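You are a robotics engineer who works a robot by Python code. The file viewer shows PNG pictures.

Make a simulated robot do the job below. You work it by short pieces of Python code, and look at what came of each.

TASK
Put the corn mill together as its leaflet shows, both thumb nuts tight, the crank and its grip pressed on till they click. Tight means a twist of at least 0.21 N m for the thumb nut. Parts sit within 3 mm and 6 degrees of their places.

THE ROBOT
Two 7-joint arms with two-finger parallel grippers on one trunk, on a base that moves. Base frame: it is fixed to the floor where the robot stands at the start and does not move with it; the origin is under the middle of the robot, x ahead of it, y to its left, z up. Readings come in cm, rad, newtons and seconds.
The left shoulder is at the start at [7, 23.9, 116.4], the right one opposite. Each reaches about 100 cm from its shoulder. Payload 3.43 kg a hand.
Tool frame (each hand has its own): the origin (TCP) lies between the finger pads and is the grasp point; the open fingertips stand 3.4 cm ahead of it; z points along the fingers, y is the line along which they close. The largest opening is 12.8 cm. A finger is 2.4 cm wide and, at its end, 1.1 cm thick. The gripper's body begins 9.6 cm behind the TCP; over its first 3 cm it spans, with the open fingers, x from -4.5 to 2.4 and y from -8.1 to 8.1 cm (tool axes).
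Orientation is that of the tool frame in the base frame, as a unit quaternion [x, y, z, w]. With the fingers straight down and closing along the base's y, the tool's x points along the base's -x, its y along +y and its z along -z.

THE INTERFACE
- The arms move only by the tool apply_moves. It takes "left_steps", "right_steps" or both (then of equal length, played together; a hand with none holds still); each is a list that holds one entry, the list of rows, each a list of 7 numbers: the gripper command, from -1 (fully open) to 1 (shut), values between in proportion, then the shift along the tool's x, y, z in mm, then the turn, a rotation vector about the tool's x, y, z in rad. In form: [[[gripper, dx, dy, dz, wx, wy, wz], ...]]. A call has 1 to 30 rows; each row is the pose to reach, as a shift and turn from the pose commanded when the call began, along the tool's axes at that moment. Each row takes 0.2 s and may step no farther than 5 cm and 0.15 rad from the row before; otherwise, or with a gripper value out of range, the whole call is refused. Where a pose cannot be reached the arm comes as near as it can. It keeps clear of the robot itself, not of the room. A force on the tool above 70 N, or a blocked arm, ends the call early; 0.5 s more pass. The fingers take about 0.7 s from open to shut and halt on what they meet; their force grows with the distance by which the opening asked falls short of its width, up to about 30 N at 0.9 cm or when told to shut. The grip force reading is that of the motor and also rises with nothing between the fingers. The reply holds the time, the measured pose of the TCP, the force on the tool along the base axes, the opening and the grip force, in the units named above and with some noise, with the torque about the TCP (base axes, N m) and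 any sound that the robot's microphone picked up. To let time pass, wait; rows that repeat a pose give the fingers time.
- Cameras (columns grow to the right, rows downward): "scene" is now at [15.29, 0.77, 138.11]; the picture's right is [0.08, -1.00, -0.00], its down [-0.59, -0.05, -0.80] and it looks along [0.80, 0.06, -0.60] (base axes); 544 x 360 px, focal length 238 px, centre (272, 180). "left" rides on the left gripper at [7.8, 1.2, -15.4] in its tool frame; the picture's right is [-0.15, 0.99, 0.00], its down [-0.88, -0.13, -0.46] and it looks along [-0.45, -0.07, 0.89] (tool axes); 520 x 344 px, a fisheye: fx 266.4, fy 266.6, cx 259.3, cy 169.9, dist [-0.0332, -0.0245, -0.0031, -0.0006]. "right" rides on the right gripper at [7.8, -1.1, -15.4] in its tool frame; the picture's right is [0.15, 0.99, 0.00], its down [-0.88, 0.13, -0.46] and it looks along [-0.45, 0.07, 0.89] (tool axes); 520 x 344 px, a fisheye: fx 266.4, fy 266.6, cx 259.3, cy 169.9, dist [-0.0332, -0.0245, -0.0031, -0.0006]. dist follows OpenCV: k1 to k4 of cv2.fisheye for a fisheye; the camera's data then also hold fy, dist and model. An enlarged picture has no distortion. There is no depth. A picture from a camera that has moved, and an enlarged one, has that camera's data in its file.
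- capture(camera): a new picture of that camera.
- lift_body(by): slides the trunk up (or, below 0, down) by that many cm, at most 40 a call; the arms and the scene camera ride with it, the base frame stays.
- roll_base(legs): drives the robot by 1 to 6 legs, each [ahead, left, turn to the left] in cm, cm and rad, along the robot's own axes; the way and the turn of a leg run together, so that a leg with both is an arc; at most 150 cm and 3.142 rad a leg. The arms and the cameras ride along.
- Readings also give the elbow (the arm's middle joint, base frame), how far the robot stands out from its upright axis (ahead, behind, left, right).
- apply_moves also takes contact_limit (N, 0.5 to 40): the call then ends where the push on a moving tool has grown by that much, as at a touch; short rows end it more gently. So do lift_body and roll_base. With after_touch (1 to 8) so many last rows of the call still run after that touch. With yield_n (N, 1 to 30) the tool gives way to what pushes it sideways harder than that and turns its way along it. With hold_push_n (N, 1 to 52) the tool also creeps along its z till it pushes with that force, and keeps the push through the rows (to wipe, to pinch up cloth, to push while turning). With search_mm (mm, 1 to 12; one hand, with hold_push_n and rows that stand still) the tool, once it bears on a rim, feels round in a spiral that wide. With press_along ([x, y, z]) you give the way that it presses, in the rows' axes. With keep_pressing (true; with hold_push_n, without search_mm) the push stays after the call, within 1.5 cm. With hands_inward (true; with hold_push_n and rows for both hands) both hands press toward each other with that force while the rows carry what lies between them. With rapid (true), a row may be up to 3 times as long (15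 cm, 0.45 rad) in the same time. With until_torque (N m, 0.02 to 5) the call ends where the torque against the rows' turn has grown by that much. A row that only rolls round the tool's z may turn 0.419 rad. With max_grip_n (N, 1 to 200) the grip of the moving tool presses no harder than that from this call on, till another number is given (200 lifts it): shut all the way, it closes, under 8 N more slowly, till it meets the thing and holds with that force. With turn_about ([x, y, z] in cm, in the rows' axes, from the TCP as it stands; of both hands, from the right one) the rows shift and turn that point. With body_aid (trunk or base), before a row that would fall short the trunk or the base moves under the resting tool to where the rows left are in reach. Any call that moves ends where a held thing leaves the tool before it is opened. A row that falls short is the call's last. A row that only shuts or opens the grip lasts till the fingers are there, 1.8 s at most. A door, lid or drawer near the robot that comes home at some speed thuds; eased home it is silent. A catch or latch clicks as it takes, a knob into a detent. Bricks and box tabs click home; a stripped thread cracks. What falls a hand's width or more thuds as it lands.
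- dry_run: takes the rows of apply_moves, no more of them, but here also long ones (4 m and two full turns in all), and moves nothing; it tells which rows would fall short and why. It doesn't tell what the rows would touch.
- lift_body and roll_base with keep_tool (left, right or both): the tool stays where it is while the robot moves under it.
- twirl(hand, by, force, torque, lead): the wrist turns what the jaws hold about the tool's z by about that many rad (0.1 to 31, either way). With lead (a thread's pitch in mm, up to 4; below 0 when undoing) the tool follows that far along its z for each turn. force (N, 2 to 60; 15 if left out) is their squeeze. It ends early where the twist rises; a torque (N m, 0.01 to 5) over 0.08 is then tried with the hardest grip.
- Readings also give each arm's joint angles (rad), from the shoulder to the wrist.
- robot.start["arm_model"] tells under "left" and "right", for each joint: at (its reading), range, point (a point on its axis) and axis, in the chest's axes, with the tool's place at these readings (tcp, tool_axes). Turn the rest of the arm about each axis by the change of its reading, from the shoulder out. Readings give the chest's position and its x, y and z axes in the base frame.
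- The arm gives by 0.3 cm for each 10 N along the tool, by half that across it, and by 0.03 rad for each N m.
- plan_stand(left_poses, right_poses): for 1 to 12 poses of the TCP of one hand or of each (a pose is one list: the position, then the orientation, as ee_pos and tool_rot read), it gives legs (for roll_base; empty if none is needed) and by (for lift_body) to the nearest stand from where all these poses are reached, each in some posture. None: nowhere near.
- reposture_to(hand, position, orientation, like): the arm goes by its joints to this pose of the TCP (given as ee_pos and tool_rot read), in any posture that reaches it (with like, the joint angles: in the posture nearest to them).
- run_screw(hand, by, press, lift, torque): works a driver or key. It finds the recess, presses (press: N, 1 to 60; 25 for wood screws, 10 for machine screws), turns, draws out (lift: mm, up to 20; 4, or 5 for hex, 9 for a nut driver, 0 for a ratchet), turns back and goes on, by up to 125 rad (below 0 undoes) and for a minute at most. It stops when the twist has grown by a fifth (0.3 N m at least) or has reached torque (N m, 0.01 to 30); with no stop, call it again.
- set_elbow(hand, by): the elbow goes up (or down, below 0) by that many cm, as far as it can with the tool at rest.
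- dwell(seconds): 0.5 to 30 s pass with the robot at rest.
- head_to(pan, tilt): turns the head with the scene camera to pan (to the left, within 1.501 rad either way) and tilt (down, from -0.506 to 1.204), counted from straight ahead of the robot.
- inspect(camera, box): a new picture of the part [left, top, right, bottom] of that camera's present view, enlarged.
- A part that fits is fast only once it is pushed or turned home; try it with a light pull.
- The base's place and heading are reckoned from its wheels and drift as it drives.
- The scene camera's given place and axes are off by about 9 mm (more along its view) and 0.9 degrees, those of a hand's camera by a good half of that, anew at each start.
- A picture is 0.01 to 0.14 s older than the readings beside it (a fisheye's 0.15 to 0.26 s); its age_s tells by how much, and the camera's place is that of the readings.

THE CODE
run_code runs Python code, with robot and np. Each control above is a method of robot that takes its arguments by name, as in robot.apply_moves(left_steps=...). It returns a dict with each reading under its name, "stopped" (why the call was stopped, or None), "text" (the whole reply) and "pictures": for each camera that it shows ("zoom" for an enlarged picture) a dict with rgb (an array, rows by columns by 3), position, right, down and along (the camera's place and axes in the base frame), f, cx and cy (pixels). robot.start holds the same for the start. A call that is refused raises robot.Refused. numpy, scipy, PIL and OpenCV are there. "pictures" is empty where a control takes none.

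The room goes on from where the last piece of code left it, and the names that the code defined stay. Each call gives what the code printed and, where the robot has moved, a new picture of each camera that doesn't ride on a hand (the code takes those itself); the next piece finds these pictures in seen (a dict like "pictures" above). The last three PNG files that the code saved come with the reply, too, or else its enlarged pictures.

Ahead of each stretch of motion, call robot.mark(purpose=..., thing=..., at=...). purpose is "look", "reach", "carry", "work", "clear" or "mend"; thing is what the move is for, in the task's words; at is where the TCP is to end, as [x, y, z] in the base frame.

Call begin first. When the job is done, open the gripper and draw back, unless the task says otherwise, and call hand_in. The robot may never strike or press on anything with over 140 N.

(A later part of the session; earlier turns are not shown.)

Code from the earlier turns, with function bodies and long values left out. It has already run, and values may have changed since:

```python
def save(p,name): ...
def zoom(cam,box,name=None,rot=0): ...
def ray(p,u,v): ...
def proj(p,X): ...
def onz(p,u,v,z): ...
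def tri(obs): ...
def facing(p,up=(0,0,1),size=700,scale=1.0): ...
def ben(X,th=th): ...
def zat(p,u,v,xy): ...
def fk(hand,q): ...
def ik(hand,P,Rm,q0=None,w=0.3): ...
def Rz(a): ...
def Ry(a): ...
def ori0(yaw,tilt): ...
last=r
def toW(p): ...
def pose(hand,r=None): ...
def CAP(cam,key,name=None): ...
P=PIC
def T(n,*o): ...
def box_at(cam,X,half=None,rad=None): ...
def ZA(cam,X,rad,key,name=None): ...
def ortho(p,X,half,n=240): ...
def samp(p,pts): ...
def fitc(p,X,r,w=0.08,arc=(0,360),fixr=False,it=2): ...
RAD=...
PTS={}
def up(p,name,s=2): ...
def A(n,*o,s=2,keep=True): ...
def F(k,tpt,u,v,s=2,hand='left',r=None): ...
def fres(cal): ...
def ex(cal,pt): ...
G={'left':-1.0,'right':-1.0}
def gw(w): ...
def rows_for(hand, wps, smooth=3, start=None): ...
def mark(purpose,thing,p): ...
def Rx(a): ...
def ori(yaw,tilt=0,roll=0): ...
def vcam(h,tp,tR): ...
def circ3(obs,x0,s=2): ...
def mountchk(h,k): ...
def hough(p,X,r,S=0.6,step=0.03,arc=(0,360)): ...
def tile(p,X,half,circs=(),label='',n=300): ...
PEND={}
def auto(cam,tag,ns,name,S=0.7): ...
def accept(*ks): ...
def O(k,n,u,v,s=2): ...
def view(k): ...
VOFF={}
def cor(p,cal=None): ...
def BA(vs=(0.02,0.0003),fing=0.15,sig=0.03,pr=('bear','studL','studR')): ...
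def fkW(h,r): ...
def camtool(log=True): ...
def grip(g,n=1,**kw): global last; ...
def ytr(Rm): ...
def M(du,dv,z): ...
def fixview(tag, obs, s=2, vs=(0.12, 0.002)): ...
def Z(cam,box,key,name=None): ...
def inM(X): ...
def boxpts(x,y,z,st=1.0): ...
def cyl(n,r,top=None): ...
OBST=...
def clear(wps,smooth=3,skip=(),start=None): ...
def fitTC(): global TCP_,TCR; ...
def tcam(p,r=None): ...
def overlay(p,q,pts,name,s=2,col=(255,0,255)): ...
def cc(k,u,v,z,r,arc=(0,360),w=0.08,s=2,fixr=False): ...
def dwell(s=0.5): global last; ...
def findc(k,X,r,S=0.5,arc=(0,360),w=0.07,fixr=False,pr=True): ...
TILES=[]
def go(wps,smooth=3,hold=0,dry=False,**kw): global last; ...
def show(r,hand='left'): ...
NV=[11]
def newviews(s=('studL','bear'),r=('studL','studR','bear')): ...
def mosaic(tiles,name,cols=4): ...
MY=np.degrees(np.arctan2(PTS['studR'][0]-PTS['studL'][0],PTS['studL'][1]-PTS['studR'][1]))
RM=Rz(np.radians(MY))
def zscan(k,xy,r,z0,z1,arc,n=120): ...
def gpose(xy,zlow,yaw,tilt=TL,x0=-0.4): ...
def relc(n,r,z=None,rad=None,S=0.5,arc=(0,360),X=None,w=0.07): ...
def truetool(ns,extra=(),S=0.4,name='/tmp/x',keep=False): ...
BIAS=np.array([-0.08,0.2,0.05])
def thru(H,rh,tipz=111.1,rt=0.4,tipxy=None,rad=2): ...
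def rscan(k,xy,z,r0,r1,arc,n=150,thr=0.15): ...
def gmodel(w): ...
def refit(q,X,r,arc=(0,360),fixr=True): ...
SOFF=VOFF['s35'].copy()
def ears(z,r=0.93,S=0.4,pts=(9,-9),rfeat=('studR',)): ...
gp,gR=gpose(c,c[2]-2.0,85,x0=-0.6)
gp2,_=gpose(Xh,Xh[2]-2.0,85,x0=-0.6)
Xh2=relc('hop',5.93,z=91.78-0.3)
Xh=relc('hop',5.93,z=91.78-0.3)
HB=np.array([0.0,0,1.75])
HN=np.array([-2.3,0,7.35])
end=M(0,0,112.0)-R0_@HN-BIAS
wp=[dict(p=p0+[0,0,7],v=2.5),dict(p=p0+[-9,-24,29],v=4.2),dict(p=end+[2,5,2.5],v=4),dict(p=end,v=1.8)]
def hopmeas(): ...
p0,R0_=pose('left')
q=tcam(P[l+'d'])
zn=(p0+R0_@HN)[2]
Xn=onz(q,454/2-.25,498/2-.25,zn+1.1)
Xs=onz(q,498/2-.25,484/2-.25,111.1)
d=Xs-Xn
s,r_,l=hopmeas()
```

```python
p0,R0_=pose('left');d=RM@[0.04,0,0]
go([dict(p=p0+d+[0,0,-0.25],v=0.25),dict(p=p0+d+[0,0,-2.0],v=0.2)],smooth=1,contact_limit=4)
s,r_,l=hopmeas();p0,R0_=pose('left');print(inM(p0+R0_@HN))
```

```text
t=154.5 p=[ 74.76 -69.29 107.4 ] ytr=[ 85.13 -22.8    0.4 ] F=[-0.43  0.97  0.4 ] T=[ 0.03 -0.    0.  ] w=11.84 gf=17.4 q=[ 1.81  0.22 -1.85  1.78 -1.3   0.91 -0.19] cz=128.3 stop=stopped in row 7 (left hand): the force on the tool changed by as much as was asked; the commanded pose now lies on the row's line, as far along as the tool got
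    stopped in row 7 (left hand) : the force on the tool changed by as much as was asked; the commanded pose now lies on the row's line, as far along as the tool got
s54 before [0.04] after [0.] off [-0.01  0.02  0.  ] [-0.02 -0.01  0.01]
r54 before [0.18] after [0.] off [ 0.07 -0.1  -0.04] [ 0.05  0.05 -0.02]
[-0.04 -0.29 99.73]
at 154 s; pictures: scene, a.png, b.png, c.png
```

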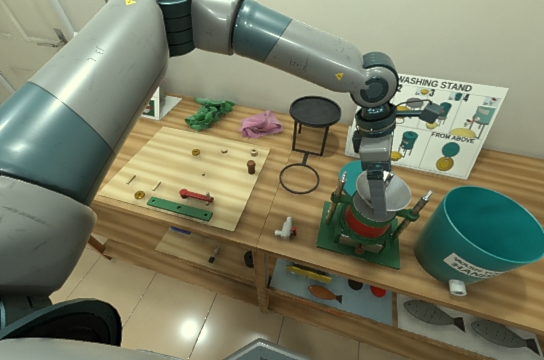

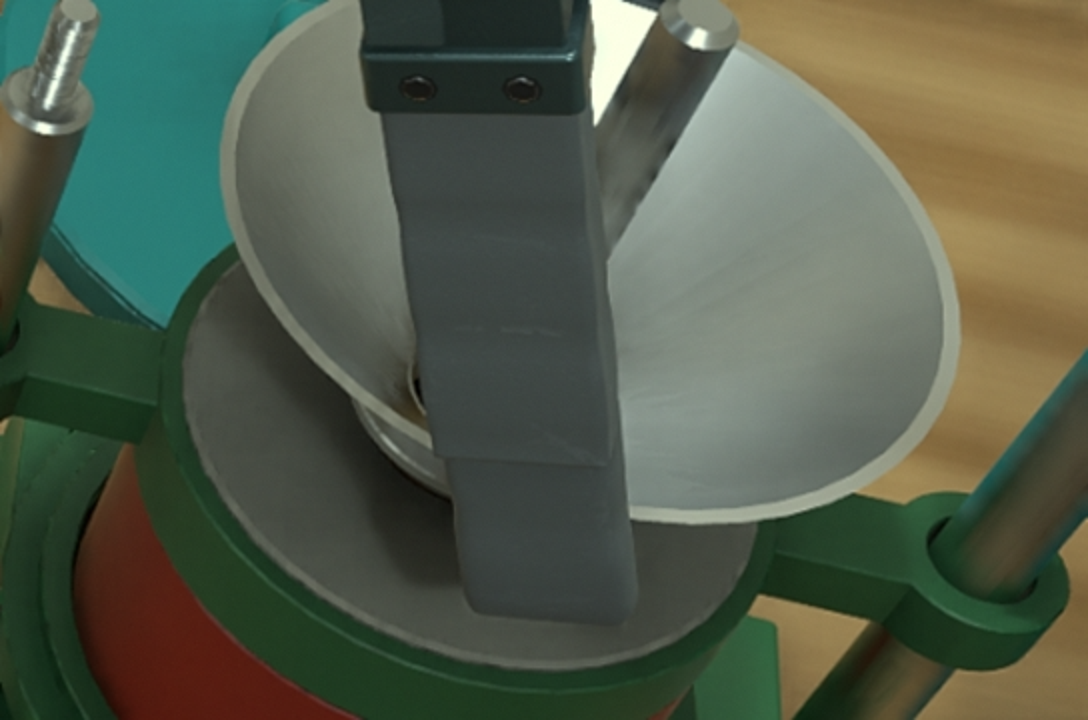

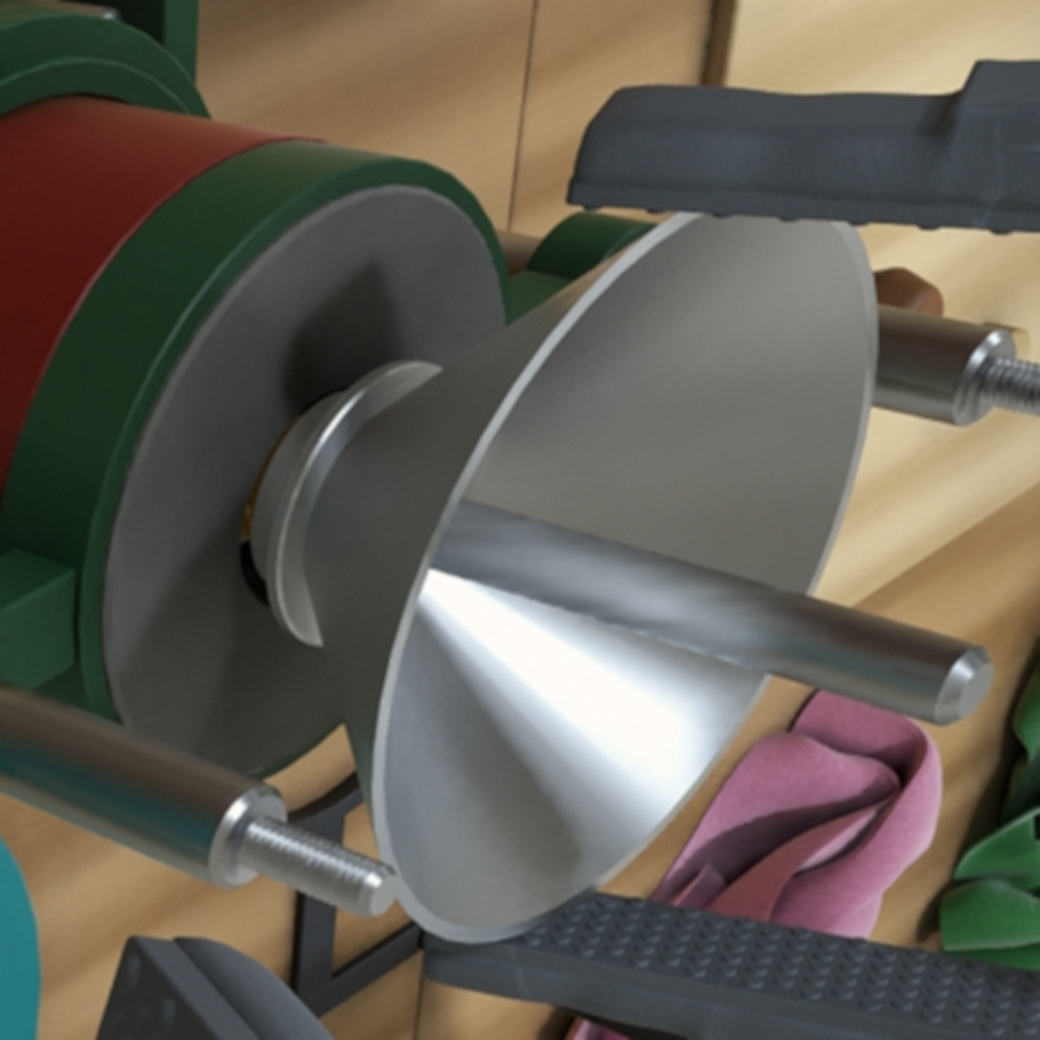

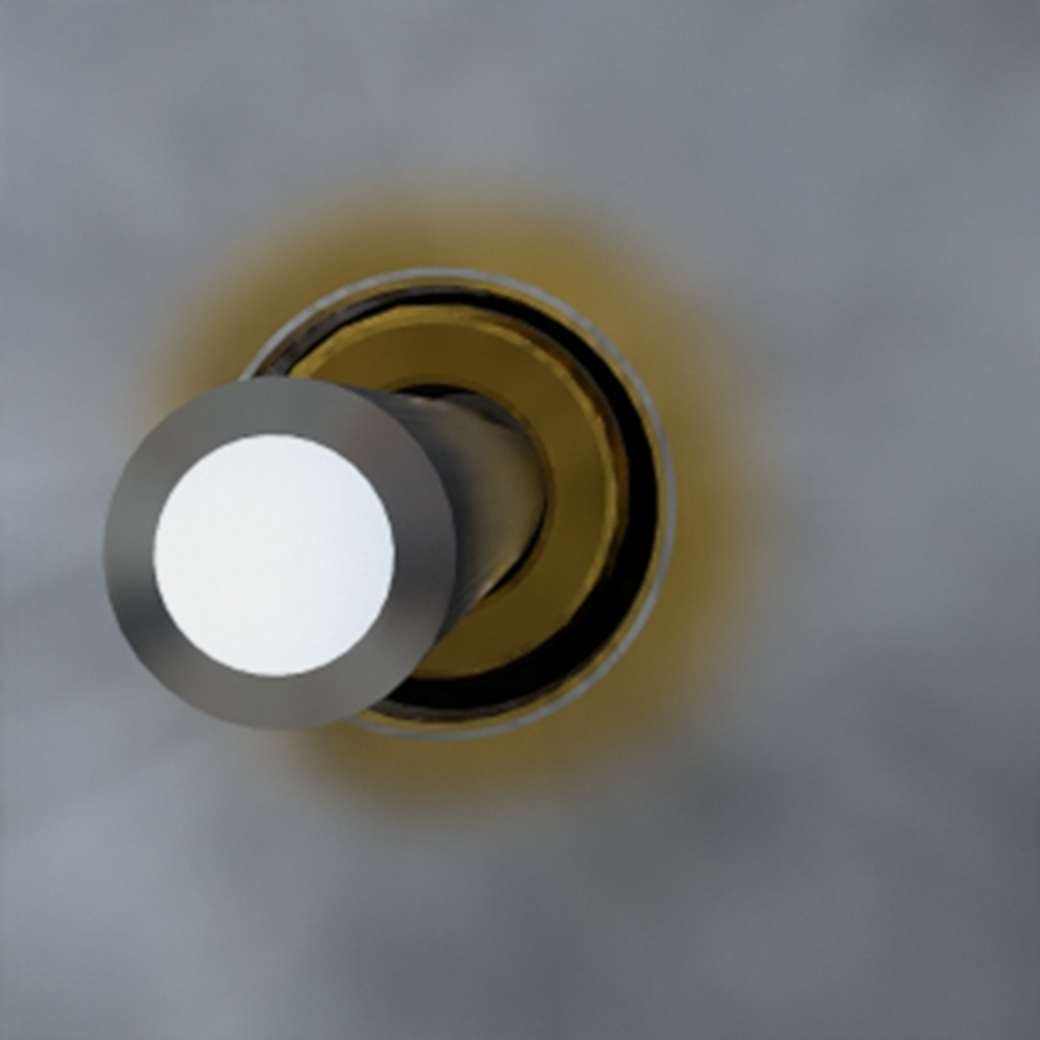

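```python
VOFF['s46']=SOFF
print('eye (earlier)');refit(cor(P['s46_d']),M(0,0,99.92),1.8,arc=(70,290),fixr=False);refit(cor(P['s46_d']),M(0,0,99.92),5.06,fixr=False)
print('disc now');o1=refit(cor(P[s+'d']),M(0,0,99.92),5.06,arc=(80,240))[0];o2=refit(cor(P[r_+'d']),M(0,0,99.92),5.06,arc=(100,330))[0];X,e=tri([o1,o2]);print(inM(X),e)
print('rim');zr=(p0+R0_@HB)[2]
o1=refit(cor(P[s+'d']),M(0,0,zr),5.72,fixr=False)[0];o2=refit(cor(P[r_+'d']),M(0,0,zr),5.97,fixr=False)[0];X,e=tri([o1,o2]);print(inM(X),e)
q=tcam(P[l+'d']);print('left: neck',inM(onz(q,441/2,504/2,zr-4.95)),'screw',inM(onz(q,438/2,495/2,101.45)),'tip',inM(onz(q,274/2,555/2,111.1)))
refit(tcam(P[l+'e']),p0+R0_@HB,5.98,fixr=False)
print('tip',inM(A('t',(s+'d',699,17),(r_+'d',970,684),keep=False)))
an=np.linspace(0,2*np.pi,40);C=np.stack([np.cos(an),np.sin(an),0*an],1)
p=ZA('right',M(0,0,100),3,r_+'n');overlay(p,cor(p),np.vstack([M(0,0,99.92)+1.8*C]),'a.png')
p=ZA('scene',M(0,0,100),3,s+'n');overlay(p,cor(p),np.vstack([M(0,0,99.92)+1.8*C]),'b.png')
```

```text
eye (earlier)
   [ 0.06  0.02 99.92] 1.784 0.012
   [ 0.04  0.02 99.92] 5.069 0.01
disc now
   [-0.02  0.01 99.92] 5.06 0.01
   [ 0.01 -0.14 99.92] 5.06 0.007
[ 0.08 -0.02 99.82] [0.01, 0.01]
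rim
   [  0.01  -0.   105.79] 5.709 0.013
   [  0.     0.02 105.79] 5.962 0.021
[ -0.01   0.   105.8 ] [0.0, 0.0]
left: neck [ -0.01  -0.19 100.84] screw [ -0.04  -0.25 101.45] tip [  0.05  -0.24 111.1 ]
   [  0.02  -0.21 105.79] 5.999 0.004
t [ 74.66 -69.68 111.  ] [0.01, 0.01]
tip [ -0.02   0.04 111.  ]
at 154 s; pictures: a.png, b.png
```

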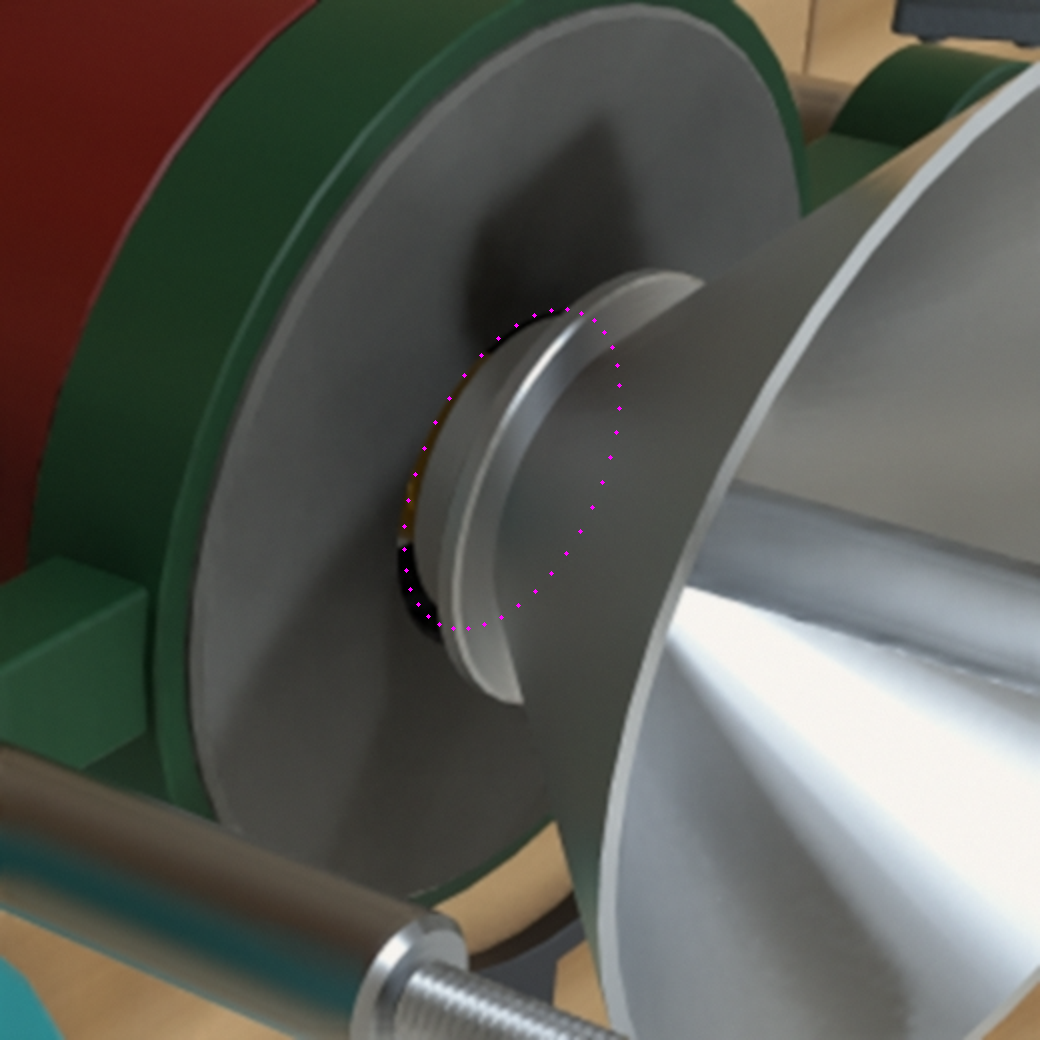

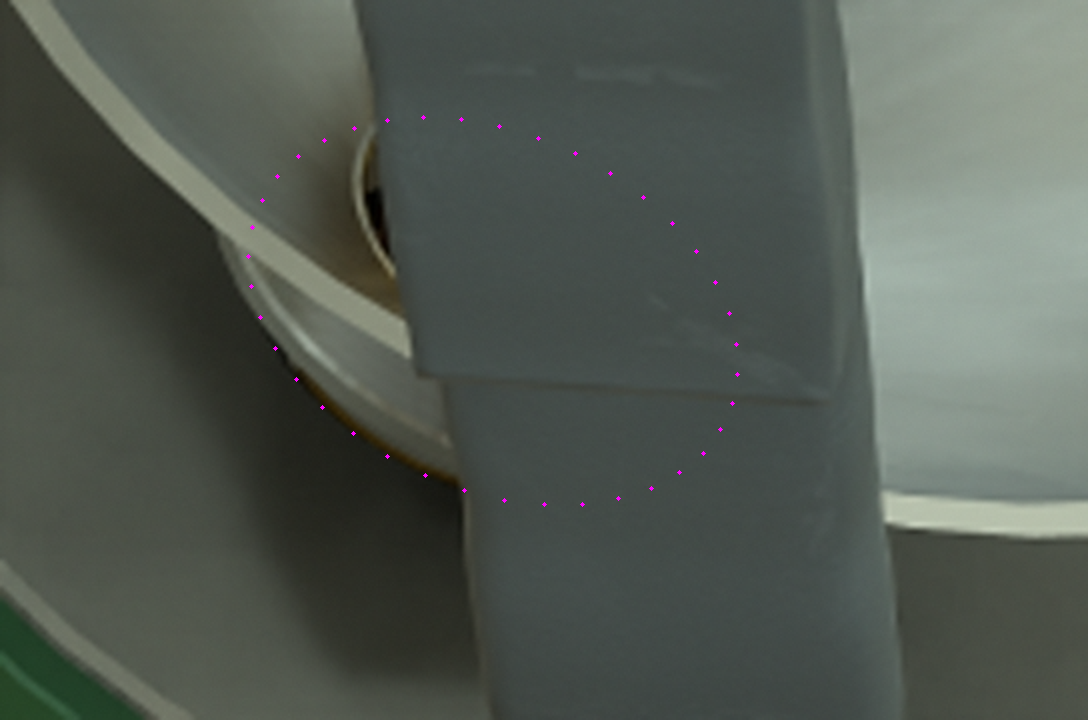

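```python
p0,R0_=pose('left');d=RM@[0.11,-0.07,0]
go([dict(p=p0+d+[0,0,0.12],n=1),dict(p=p0+d+[0,0,-1.2],v=0.2)],smooth=1,contact_limit=4)
s,r_,l=hopmeas();p0,R0_=pose('left');print(inM(p0+R0_@HN))
```

```text
t=157.0 p=[ 74.94 -69.31 106.5 ] ytr=[ 85.04 -22.94  -0.01] F=[-0.15  0.4   0.1 ] T=[ 0.02 -0.01  0.02] w=11.84 gf=17.8 q=[ 1.8   0.22 -1.86  1.78 -1.32  0.9  -0.18] cz=128.3 stop=stopped in row 9 (left hand): the force on the tool changed by as much as was asked; the commanded pose now lies on the row's line, as far along as the tool got
    stopped in row 9 (left hand) : the force on the tool changed by as much as was asked; the commanded pose now lies on the row's line, as far along as the tool got
s55 before [0.04] after [0.] off [-0.01  0.02  0.  ] [-0.02 -0.01  0.01]
r55 before [0.2] after [0.] off [ 0.08 -0.1  -0.05] [ 0.06  0.05 -0.02]
[ 0.19 -0.34 98.83]
at 157 s; pictures: scene, a.png, b.png, c.png
```

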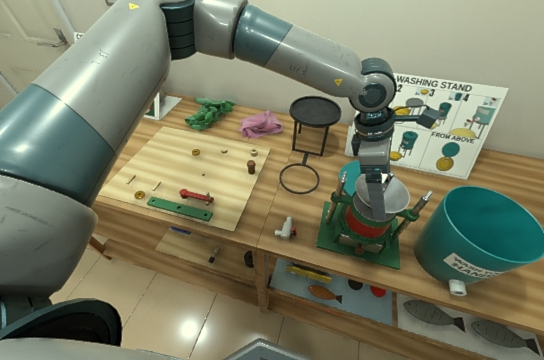

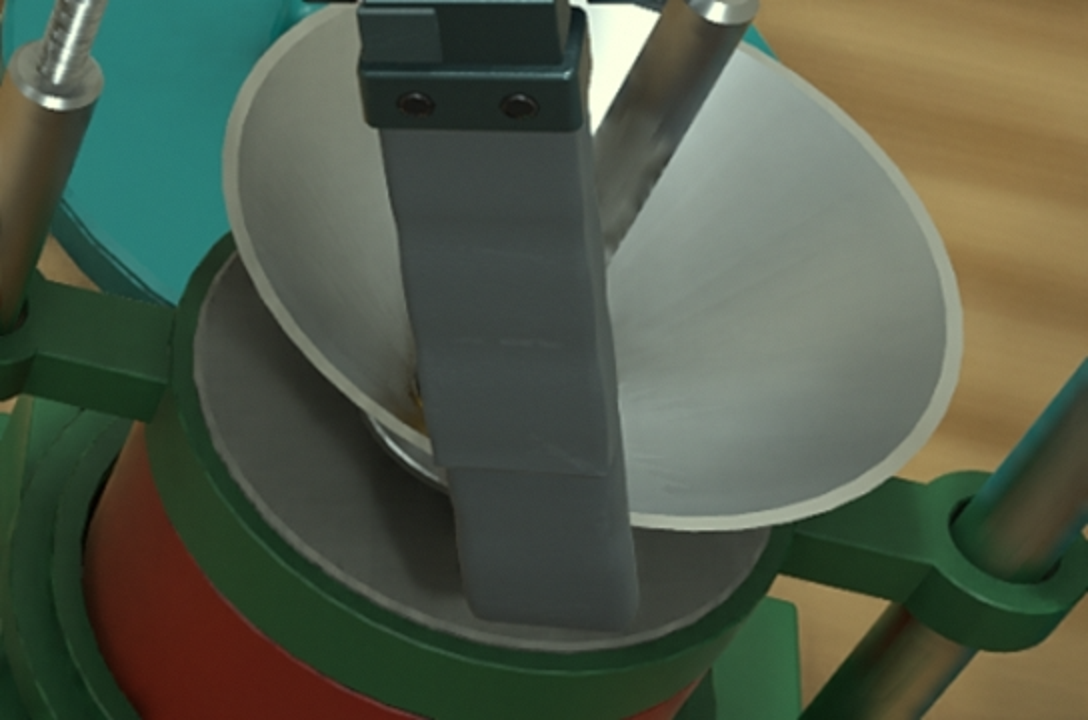

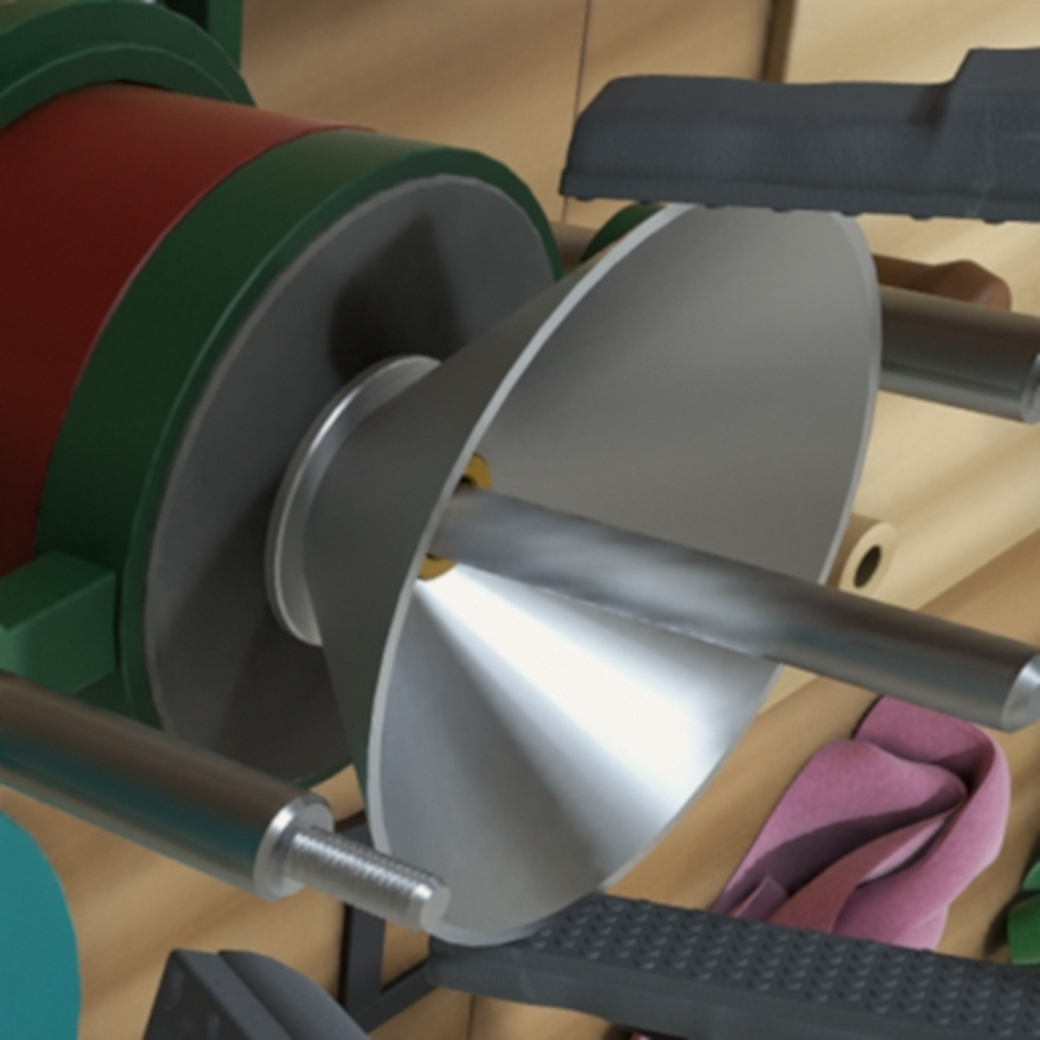

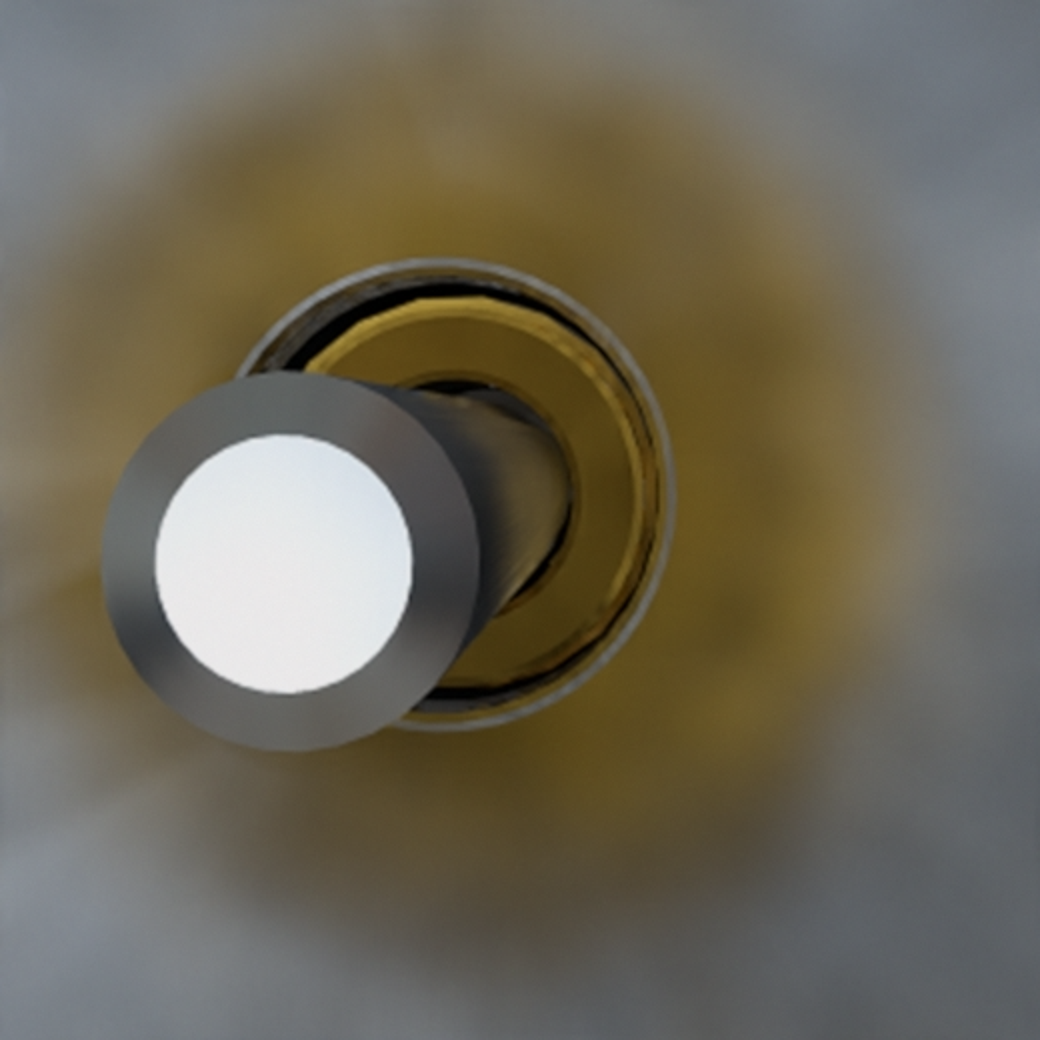

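```python
OBST['hopM']=cyl('bear',6.0,104.9)
bL,bR=PTS['brL'],PTS['brR'];ya=np.degrees(np.arctan2(*(bL-bR)[1::-1]));gp,gR=gpose(PTS['brM'],85.95,ya,0,0)
p0,R0_=pose('left');G['left']=-1
wp=[dict(p=p0+[0,0.5,5],v=2.2),dict(p=p0+[0,8,12]),dict(p=p0+[-4,24,10],g=gw(7),R=ori(ya,-10)),dict(p=gp+[0,-4,13],R=gR,g=gw(4.0)),dict(p=gp+[0,0,4.5],v=3.5)]
assert clear(wp,skip=('hopM',))>0.5
mark('clear','hopper',p0+[0,0.5,5]);grip(-1,max_grip_n=200)
mark('reach','bridge',gp);go(wp,hold=2)
tp,tR=truetool(['brL','brM','brR','pin'],name='a.png');CAP('left','lx','b.png');print(gp)
s,r_,l=newviews(s=('studL',),r=('studL','studR'));up(ZA('scene',M(0,0,102),12,s+'d'),'c.png');ZA('right',M(0,0,104),8,r_+'d');ZA('scene',M(0,0,104),8,s+'e')
X,e=tri([findc(s+'e',M(0,0,104.9),5.72,S=0.3),findc(r_+'d',M(0,0,104.9),5.97,S=0.3)]);print('hopper rim',inM(X),e)
ZA('scene',M(0,0,111),3,s+'t');ZA('right',M(0,0,111),3,r_+'t')
X,e=tri([findc(k+'t',M(0,0,111.1),0.4,S=0.25) for k in (s,r_)]);print('tip',inM(X),e);PTS['tip']=X;ROFF=VOFF[r_[:-1]].copy()
```

```text
clearance {'hub': 2.3, 'ubM': 3.1}
t=157.8 p=[ 74.98 -69.29 106.5 ] ytr=[ 85.04 -22.79  -0.04] F=[-0.11  0.34  0.1 ] T=[-0.02  0.04  0.02] w=12.81 gf=0.0 q=[ 1.8   0.22 -1.86  1.77 -1.32  0.9  -0.19] cz=128.31 stop=None
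t=162.4 p=[ 65.66 -16.46  94.02] ytr=[91.26 -0.12  0.19] F=[-0.33  0.15 -0.61] T=[-0.   -0.01  0.01] w=4.0 gf=0.2 q=[ 1.77  1.28 -2.14  2.17 -1.74  1.22 -0.65] cz=128.41 stop=None
l56_brL [0.   0.05] 0.517 0.007
l56_brM [0.01 0.06] 0.722 0.003
l56_brR [0.03 0.08] 0.513 0.007
l56_pin [-0.02  0.12] 0.35 0.0
l56 before [0.04 0.05 0.09 0.13] after [0.01 0.01 0.02 0.03] off [ 0.   -0.05 -0.11] [ 0.   -0.01  0.07]
true tool [ 65.67 -16.65  94.35] [91.1  -0.14  0.14] minus reading [ 0.   -0.19  0.33]
[ 65.84 -16.59  89.35]
s57 before [0.05] after [0.] off [-0.    0.02  0.  ] [-0.02 -0.    0.01]
r57 before [0.22 0.21] after [0.   0.01] off [ 0.1  -0.12 -0.03] [ 0.06  0.03 -0.05]
  s57_e [  0.13  -0.09 104.9 ] 5.725 0.006
  r57_d [  0.32   0.26 104.9 ] 5.934 0.029
hopper rim [  0.07  -0.05 105.06] [0.06, 0.06]
  s57_t [  0.03  -0.03 111.1 ] 0.402 0.007
  r57_t [ -0.19   0.02 111.1 ] 0.405 0.02
tip [ -0.14   0.02 111.15] [0.08, 0.08]
at 162 s; pictures: scene, a.png, b.png, c.png
```

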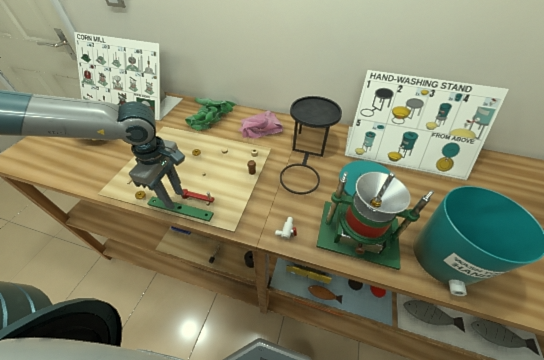

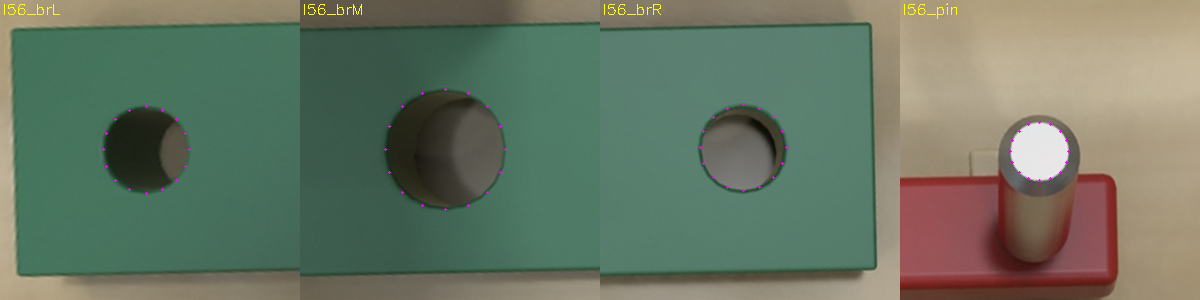

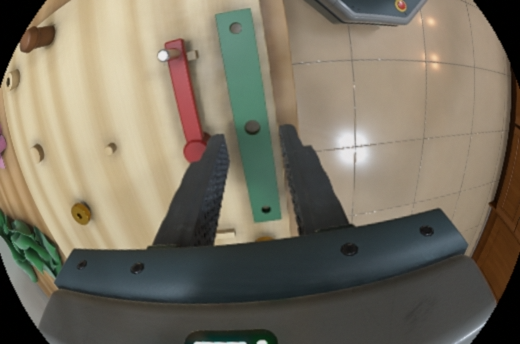

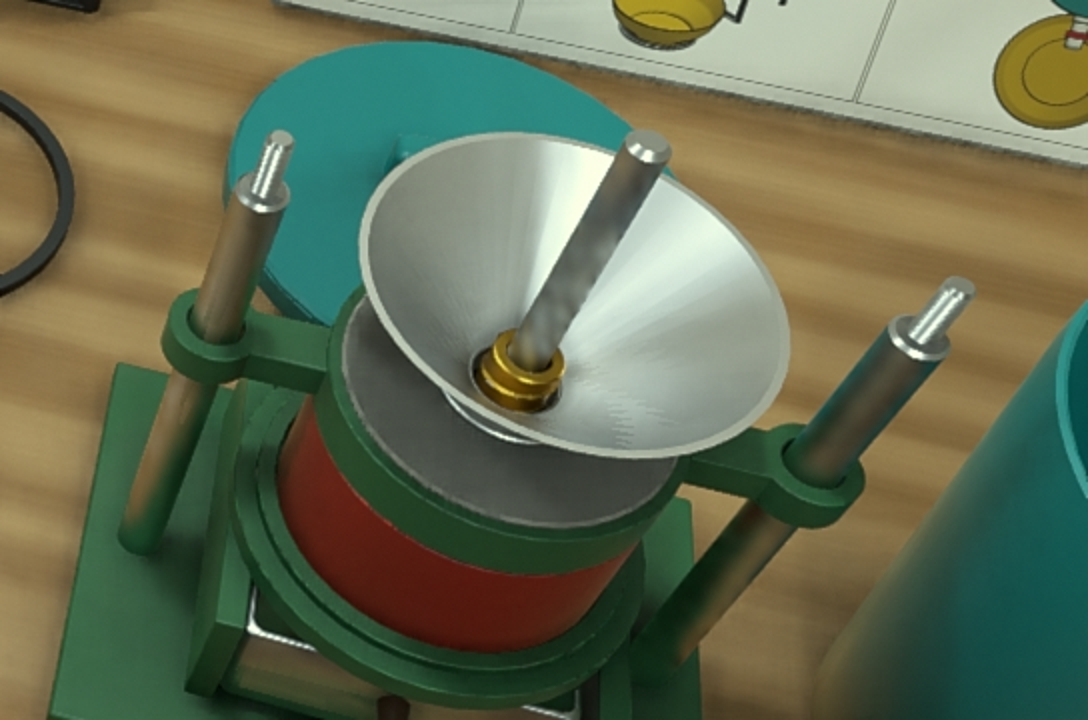

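```python
PTS['tip']=M(0,-0.03,111.13)
p0,R0_=pose('left');d=gp-tp+[0,0,0.05];go([dict(p=p0+[d[0],d[1],-1.5],R=gR@tR.T@R0_,v=1.8),dict(p=p0+d,v=1.8)],smooth=2)
grip(1,n=2);assert 2.6<last['left_gripper_width']<3.3
tp,tR=truetool(['brM','brR','pin']);p0,R0_=pose('left');dz=p0[2]-tp[2]
TILES.clear();Xb=relc('brM',0.71,z=86.77+dz);Xe=relc('brR',0.51,z=86.77+dz);HB=R0_.T@(Xb-p0);HE=R0_.T@(Xe-p0);print(HB,HE,np.linalg.norm((Xb-Xe)[:2]));assert abs(HB[1])<0.15
ya=np.degrees(np.arctan2(*(Xb-Xe)[1::-1]));print('yaw',ya);assert abs(ya-91.2)<1.5
Re=Rz(np.radians(90+MY-ya))@R0_;end=M(0,0,113.0)-Re@HB-BIAS
wp=[dict(p=p0+[0,0,7],v=2.5),dict(p=p0+[3,-20,26]),dict(p=end+[-0.5,5,3],R=Re,v=4),dict(p=end,v=1.8)]
assert clear(wp)>0.5
mark('carry','bridge',end-[0,0,5.8]);go(wp,hold=2)
E=ears(113.0,r=0.5,rfeat=('studL','studR'))
```

```text
t=164.0 p=[ 65.94 -16.41  89.19] ytr=[91.26  0.16 -0.04] F=[-0.7   0.88  6.3 ] T=[-0.02  0.09  0.01] w=3.96 gf=0.1 q=[ 1.63  1.24 -2.12  2.11 -1.82  1.14 -0.63] cz=128.2 stop=None
t=164.8 p=[ 65.9  -16.4   89.19] ytr=[91.26 -0.    0.  ] F=[-0.89  0.46  5.74] T=[-0.    0.01  0.  ] w=2.99 gf=30.2 q=[ 1.63  1.24 -2.12  2.11 -1.82  1.14 -0.63] cz=128.19 stop=None
l58_brM [ 0.18 -0.13] 0.724 0.003
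l58_brR [ 0.2  -0.09] 0.515 0.009
l58_pin [-0.01 -0.04] 0.348 0.0
l58 before [0.22 0.22 0.04] after [0.03 0.07 0.08] off [ 0.16  0.13 -0.17] [-0.    0.07  0.02]
true tool [ 65.84 -16.5   89.43] [91.16  0.    0.08] minus reading [-0.06 -0.1   0.24]
  l59_brM [ 65.92 -16.47  86.53] d [0.08 0.12] r 0.733 0.003
  l60_brR [ 66.15 -25.51  86.53] d [0.12 0.04] r 0.52 0.009
[ 0.06 -0.02  2.66] [ 9.11 -0.05  2.66] 9.049182300295174
yaw 91.4678514245891
clearance {'hub': 1.1, 'shaftM': 1.3}
t=170.3 p=[ 74.95 -70.08 115.01] ytr=[90.34  0.47 -0.11] F=[ 0.12 -0.07 -4.32] T=[ 0.01  0.02 -0.03] w=2.99 gf=30.7 q=[ 1.93  0.01 -1.75  1.55 -1.21  1.42 -0.08] cz=128.4 stop=None
r61 before [0.08 0.08] after [0. 0.] off [ 0.07 -0.02 -0.  ] [-0.01  0.02  0.02]
  s61_e0 [ -0.26   8.76 113.  ] 0.493 0.003
  r61_e0 [  0.11   8.82 113.  ] 0.482 0.026
 -> [ -0.02   8.73 112.94] [0.12, 0.12]
  s61_e1 [ -0.49  -8.9  113.  ] 0.483 0.005
  r61_e1 [  0.34  -9.24 113.  ] 0.488 0.032
 -> [  0.17  -9.22 112.78] [0.28, 0.28]
at 170 s; pictures: scene, a.png
```

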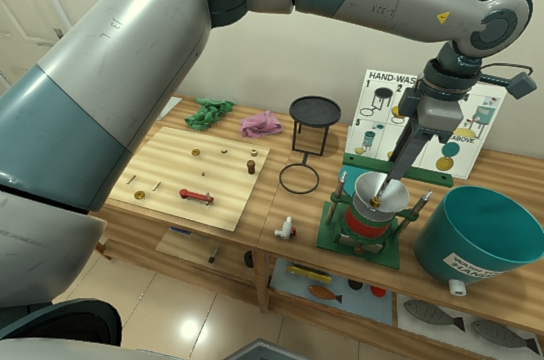

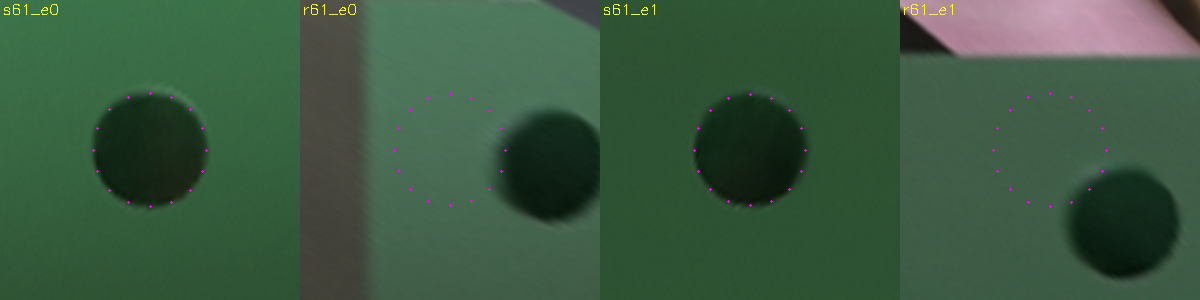

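```python
HB=np.array([0.12,-0.01,2.5]);HE=np.array([9.09,-0.04,2.5])
E=ears(112.6,r=0.5,S=0.8,rfeat=('studL','studR'))
p0,R0_=pose('left');print(inM(p0+R0_@HB),inM(p0+R0_@HE))
up(ZA('left',p0+R0_@HE,2,'l62_e'),'b.png');up(ZA('left',p0+R0_@HB,2,'l62_m'),'c.png')
```

```text
r62 before [0.08 0.09] after [0. 0.] off [ 0.07  0.01 -0.01] [-0.01  0.02 -0.01]
  s62_e0 [  0.2   8.7 112.6] 0.499 0.004
  r62_e0 [  0.58   9.19 112.6 ] 0.489 0.013
 -> [  0.27   8.69 112.68] [0.1, 0.1]
  s62_e1 [ -0.03  -9.17 112.6 ] 0.486 0.006
  r62_e1 [  0.34  -9.12 112.6 ] 0.494 0.011
 -> [  0.15  -9.25 112.59] [0.11, 0.11]
[  0.28  -0.46 112.51] [  0.26  -9.43 112.43]
at 170 s; pictures: a.png, b.png, c.png
```

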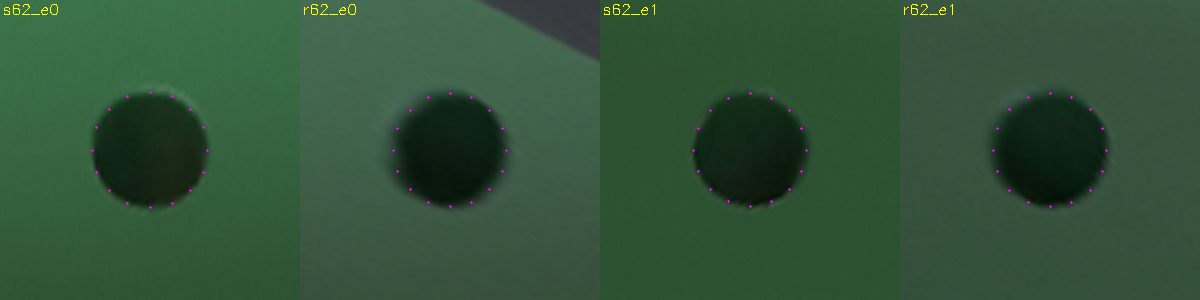

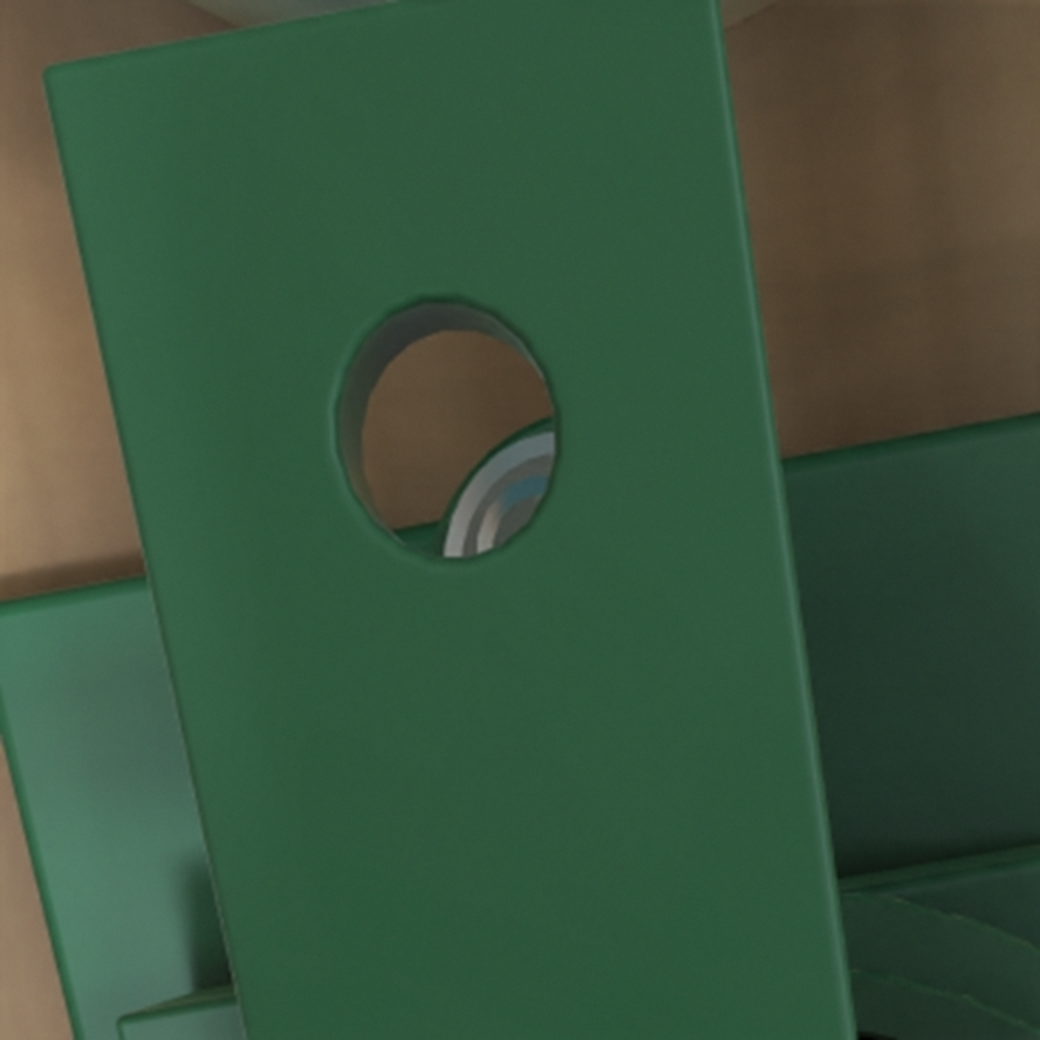

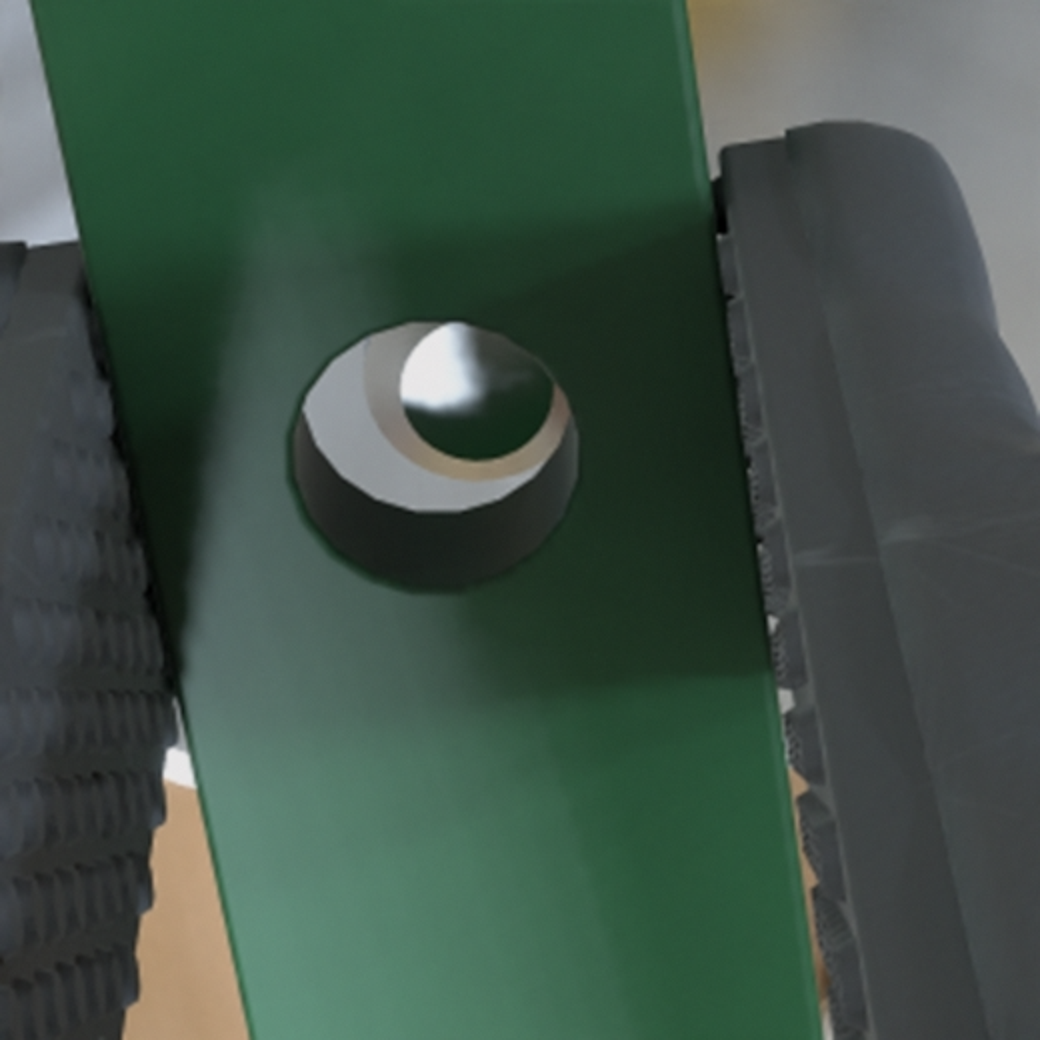

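```python
def ears(z,r=0.5,S=0.6,pts=(9,-9),sfeat=('studL','studR'),rfeat=('studL','studR')):
    global SOFF,ROFF
    s,r_,l=newviews(s=sfeat,r=rfeat)
    if sfeat: SOFF=VOFF[s[:-1]].copy()
    else: VOFF[s[:-1]]=SOFF
    if rfeat: ROFF=VOFF[r_[:-1]].copy()
    else: VOFF[r_[:-1]]=ROFF
    out=[]
    for i,dv in enumerate(pts):
        X0=M(0,dv*0.9963,z);ZA('scene',X0,3,s+'e%d'%i);ZA('right',X0,3,r_+'e%d'%i)
        X,e=tri([findc(k+'e%d'%i,X0,r,S=S,pr=False) for k in (s,r_)]);print(' ->',inM(X),e);out.append(X)
    mosaic(TILES,'a.png');return out
E=ears(112.65,S=0.7)
q=tcam(P['l62_m']);Xh=onz(q,217,228.3,(p0+R0_@HB)[2]);Xs=onz(q,238.3,195.3,111.13-0.12);print(inM(Xh),inM(Xs))
auto('scene','s99',['studL','studR'],'b.png',S=0.25)
```

```text
s63 before [0.04 0.03] after [0. 0.] off [0.   0.02 0.01] [-0.02 -0.   -0.02]
r63 before [0.08 0.08] after [0. 0.] off [ 0.06 -0.   -0.01] [-0.01  0.02  0.01]
 -> [  0.27   8.69 112.68] [0.1, 0.1]
 -> [  0.16  -9.25 112.58] [0.11, 0.11]
[  0.28  -0.47 112.51] [  0.12  -0.18 111.01]
s99_studL [0.06 0.  ] 0.299 0.004
s99_studR [ 0.04 -0.01] 0.304 0.01
at 170 s; pictures: a.png, b.png
```

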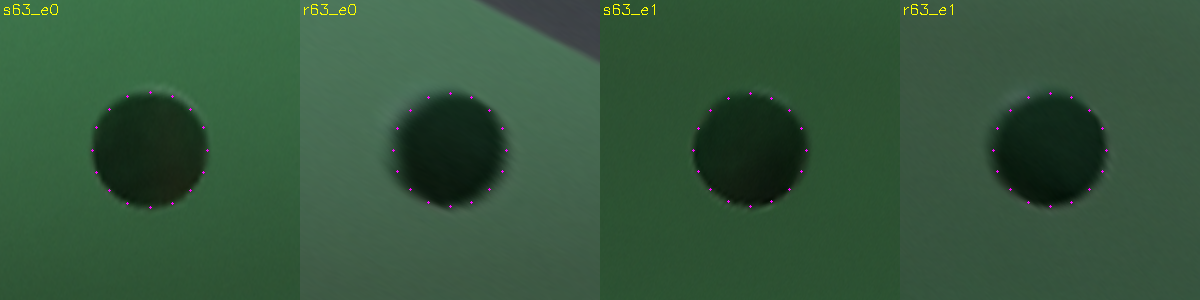

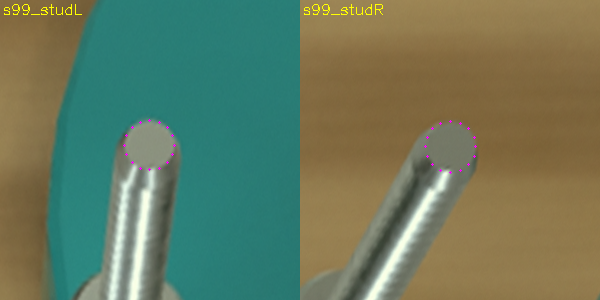

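```python
auto('right','r99',['studL','studR'],'b.png',S=0.6)
```

```text
r99_studL [ 0.05 -0.41] 0.305 0.021
r99_studR [-0.01 -0.37] 0.301 0.029
at 170 s; pictures: b.png
```

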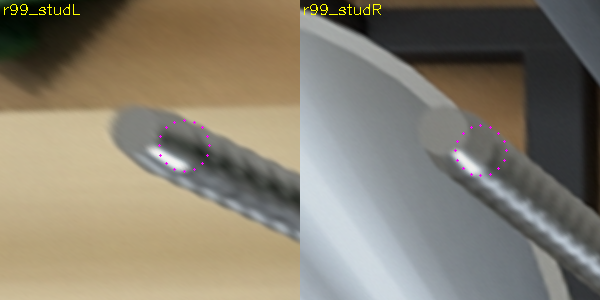

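```python
for k in [k for k in PEND if view(k) in('r99','r63')]: PEND.pop(k)
VOFF.pop('r99',None)
def tile2obs(k,n,x,y,half=1.8):
    X=PTS[n]+np.array([-(y-149.5),-(x-149.5),0])*2*half/300;u,v=proj(cor(P[k]),X)[0];return (k,n,u,v)
oo=[tile2obs('r99_studL','studL',135,130),tile2obs('r99_studR','studR',142,128)]
fixview('r99',oo,s=1);ROFF=VOFF['r99'].copy()
def newviews(s=('studL','studR'),r=('studL','studR')):
    global SOFF,ROFF
    NV[0]+=1;n=NV[0];TILES.clear();tl=[]
    for cam,ns in (('scene',s),('right',r)):
        tag=cam[0]+str(n);VOFF[tag]=(SOFF if cam=='scene' else ROFF).copy();msg=[]
        for nm in ns:
            k=tag+'_'+nm;q=cor(ZA(cam,PTS[nm],3,k));X,r1,e=fitc(q,hough(q,PTS[nm],RAD[nm],0.09),RAD[nm],w=0.05,fixr=True)
            ok=e<0.016;msg.append((nm,(X-PTS[nm])[:2],round(e,3),ok));tl.append(tile(q,PTS[nm],1.2,[(X,r1)],k))
            if ok: PEND[k]=(k,nm,*proj(q,X)[0])
        if ns: print(tag,msg)
        if any(m[3] for m in msg):
            import io,contextlib
            with contextlib.redirect_stdout(io.StringIO()): fixview(tag,[])
            if cam=='scene': SOFF=VOFF[tag].copy()
            else: ROFF=VOFF[tag].copy()
    TILES.extend(tl)
    return 's%d_'%n,'r%d_'%n,'l%d_'%n
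NV[0]=100;RAD.update(studL=0.3,studR=0.3)
E=ears(112.65,S=0.7)
```

```text
r99 before [0.16 0.18] after [0.01 0.01] off [-0.02 -0.15  0.01] [ 0.05 -0.01  0.02]
s101 [('studL', array([0.01, 0.01]), 0.004, True), ('studR', array([-0.,  0.]), 0.007, True)]
r101 [('studL', array([-0.01,  0.  ]), 0.015, True), ('studR', array([-0.,  0.]), 0.007, True)]
 -> [  0.21   8.69 112.6 ] [0.0, 0.0]
 -> [  0.1   -9.25 112.5 ] [0.01, 0.01]
at 170 s; pictures: a.png
```

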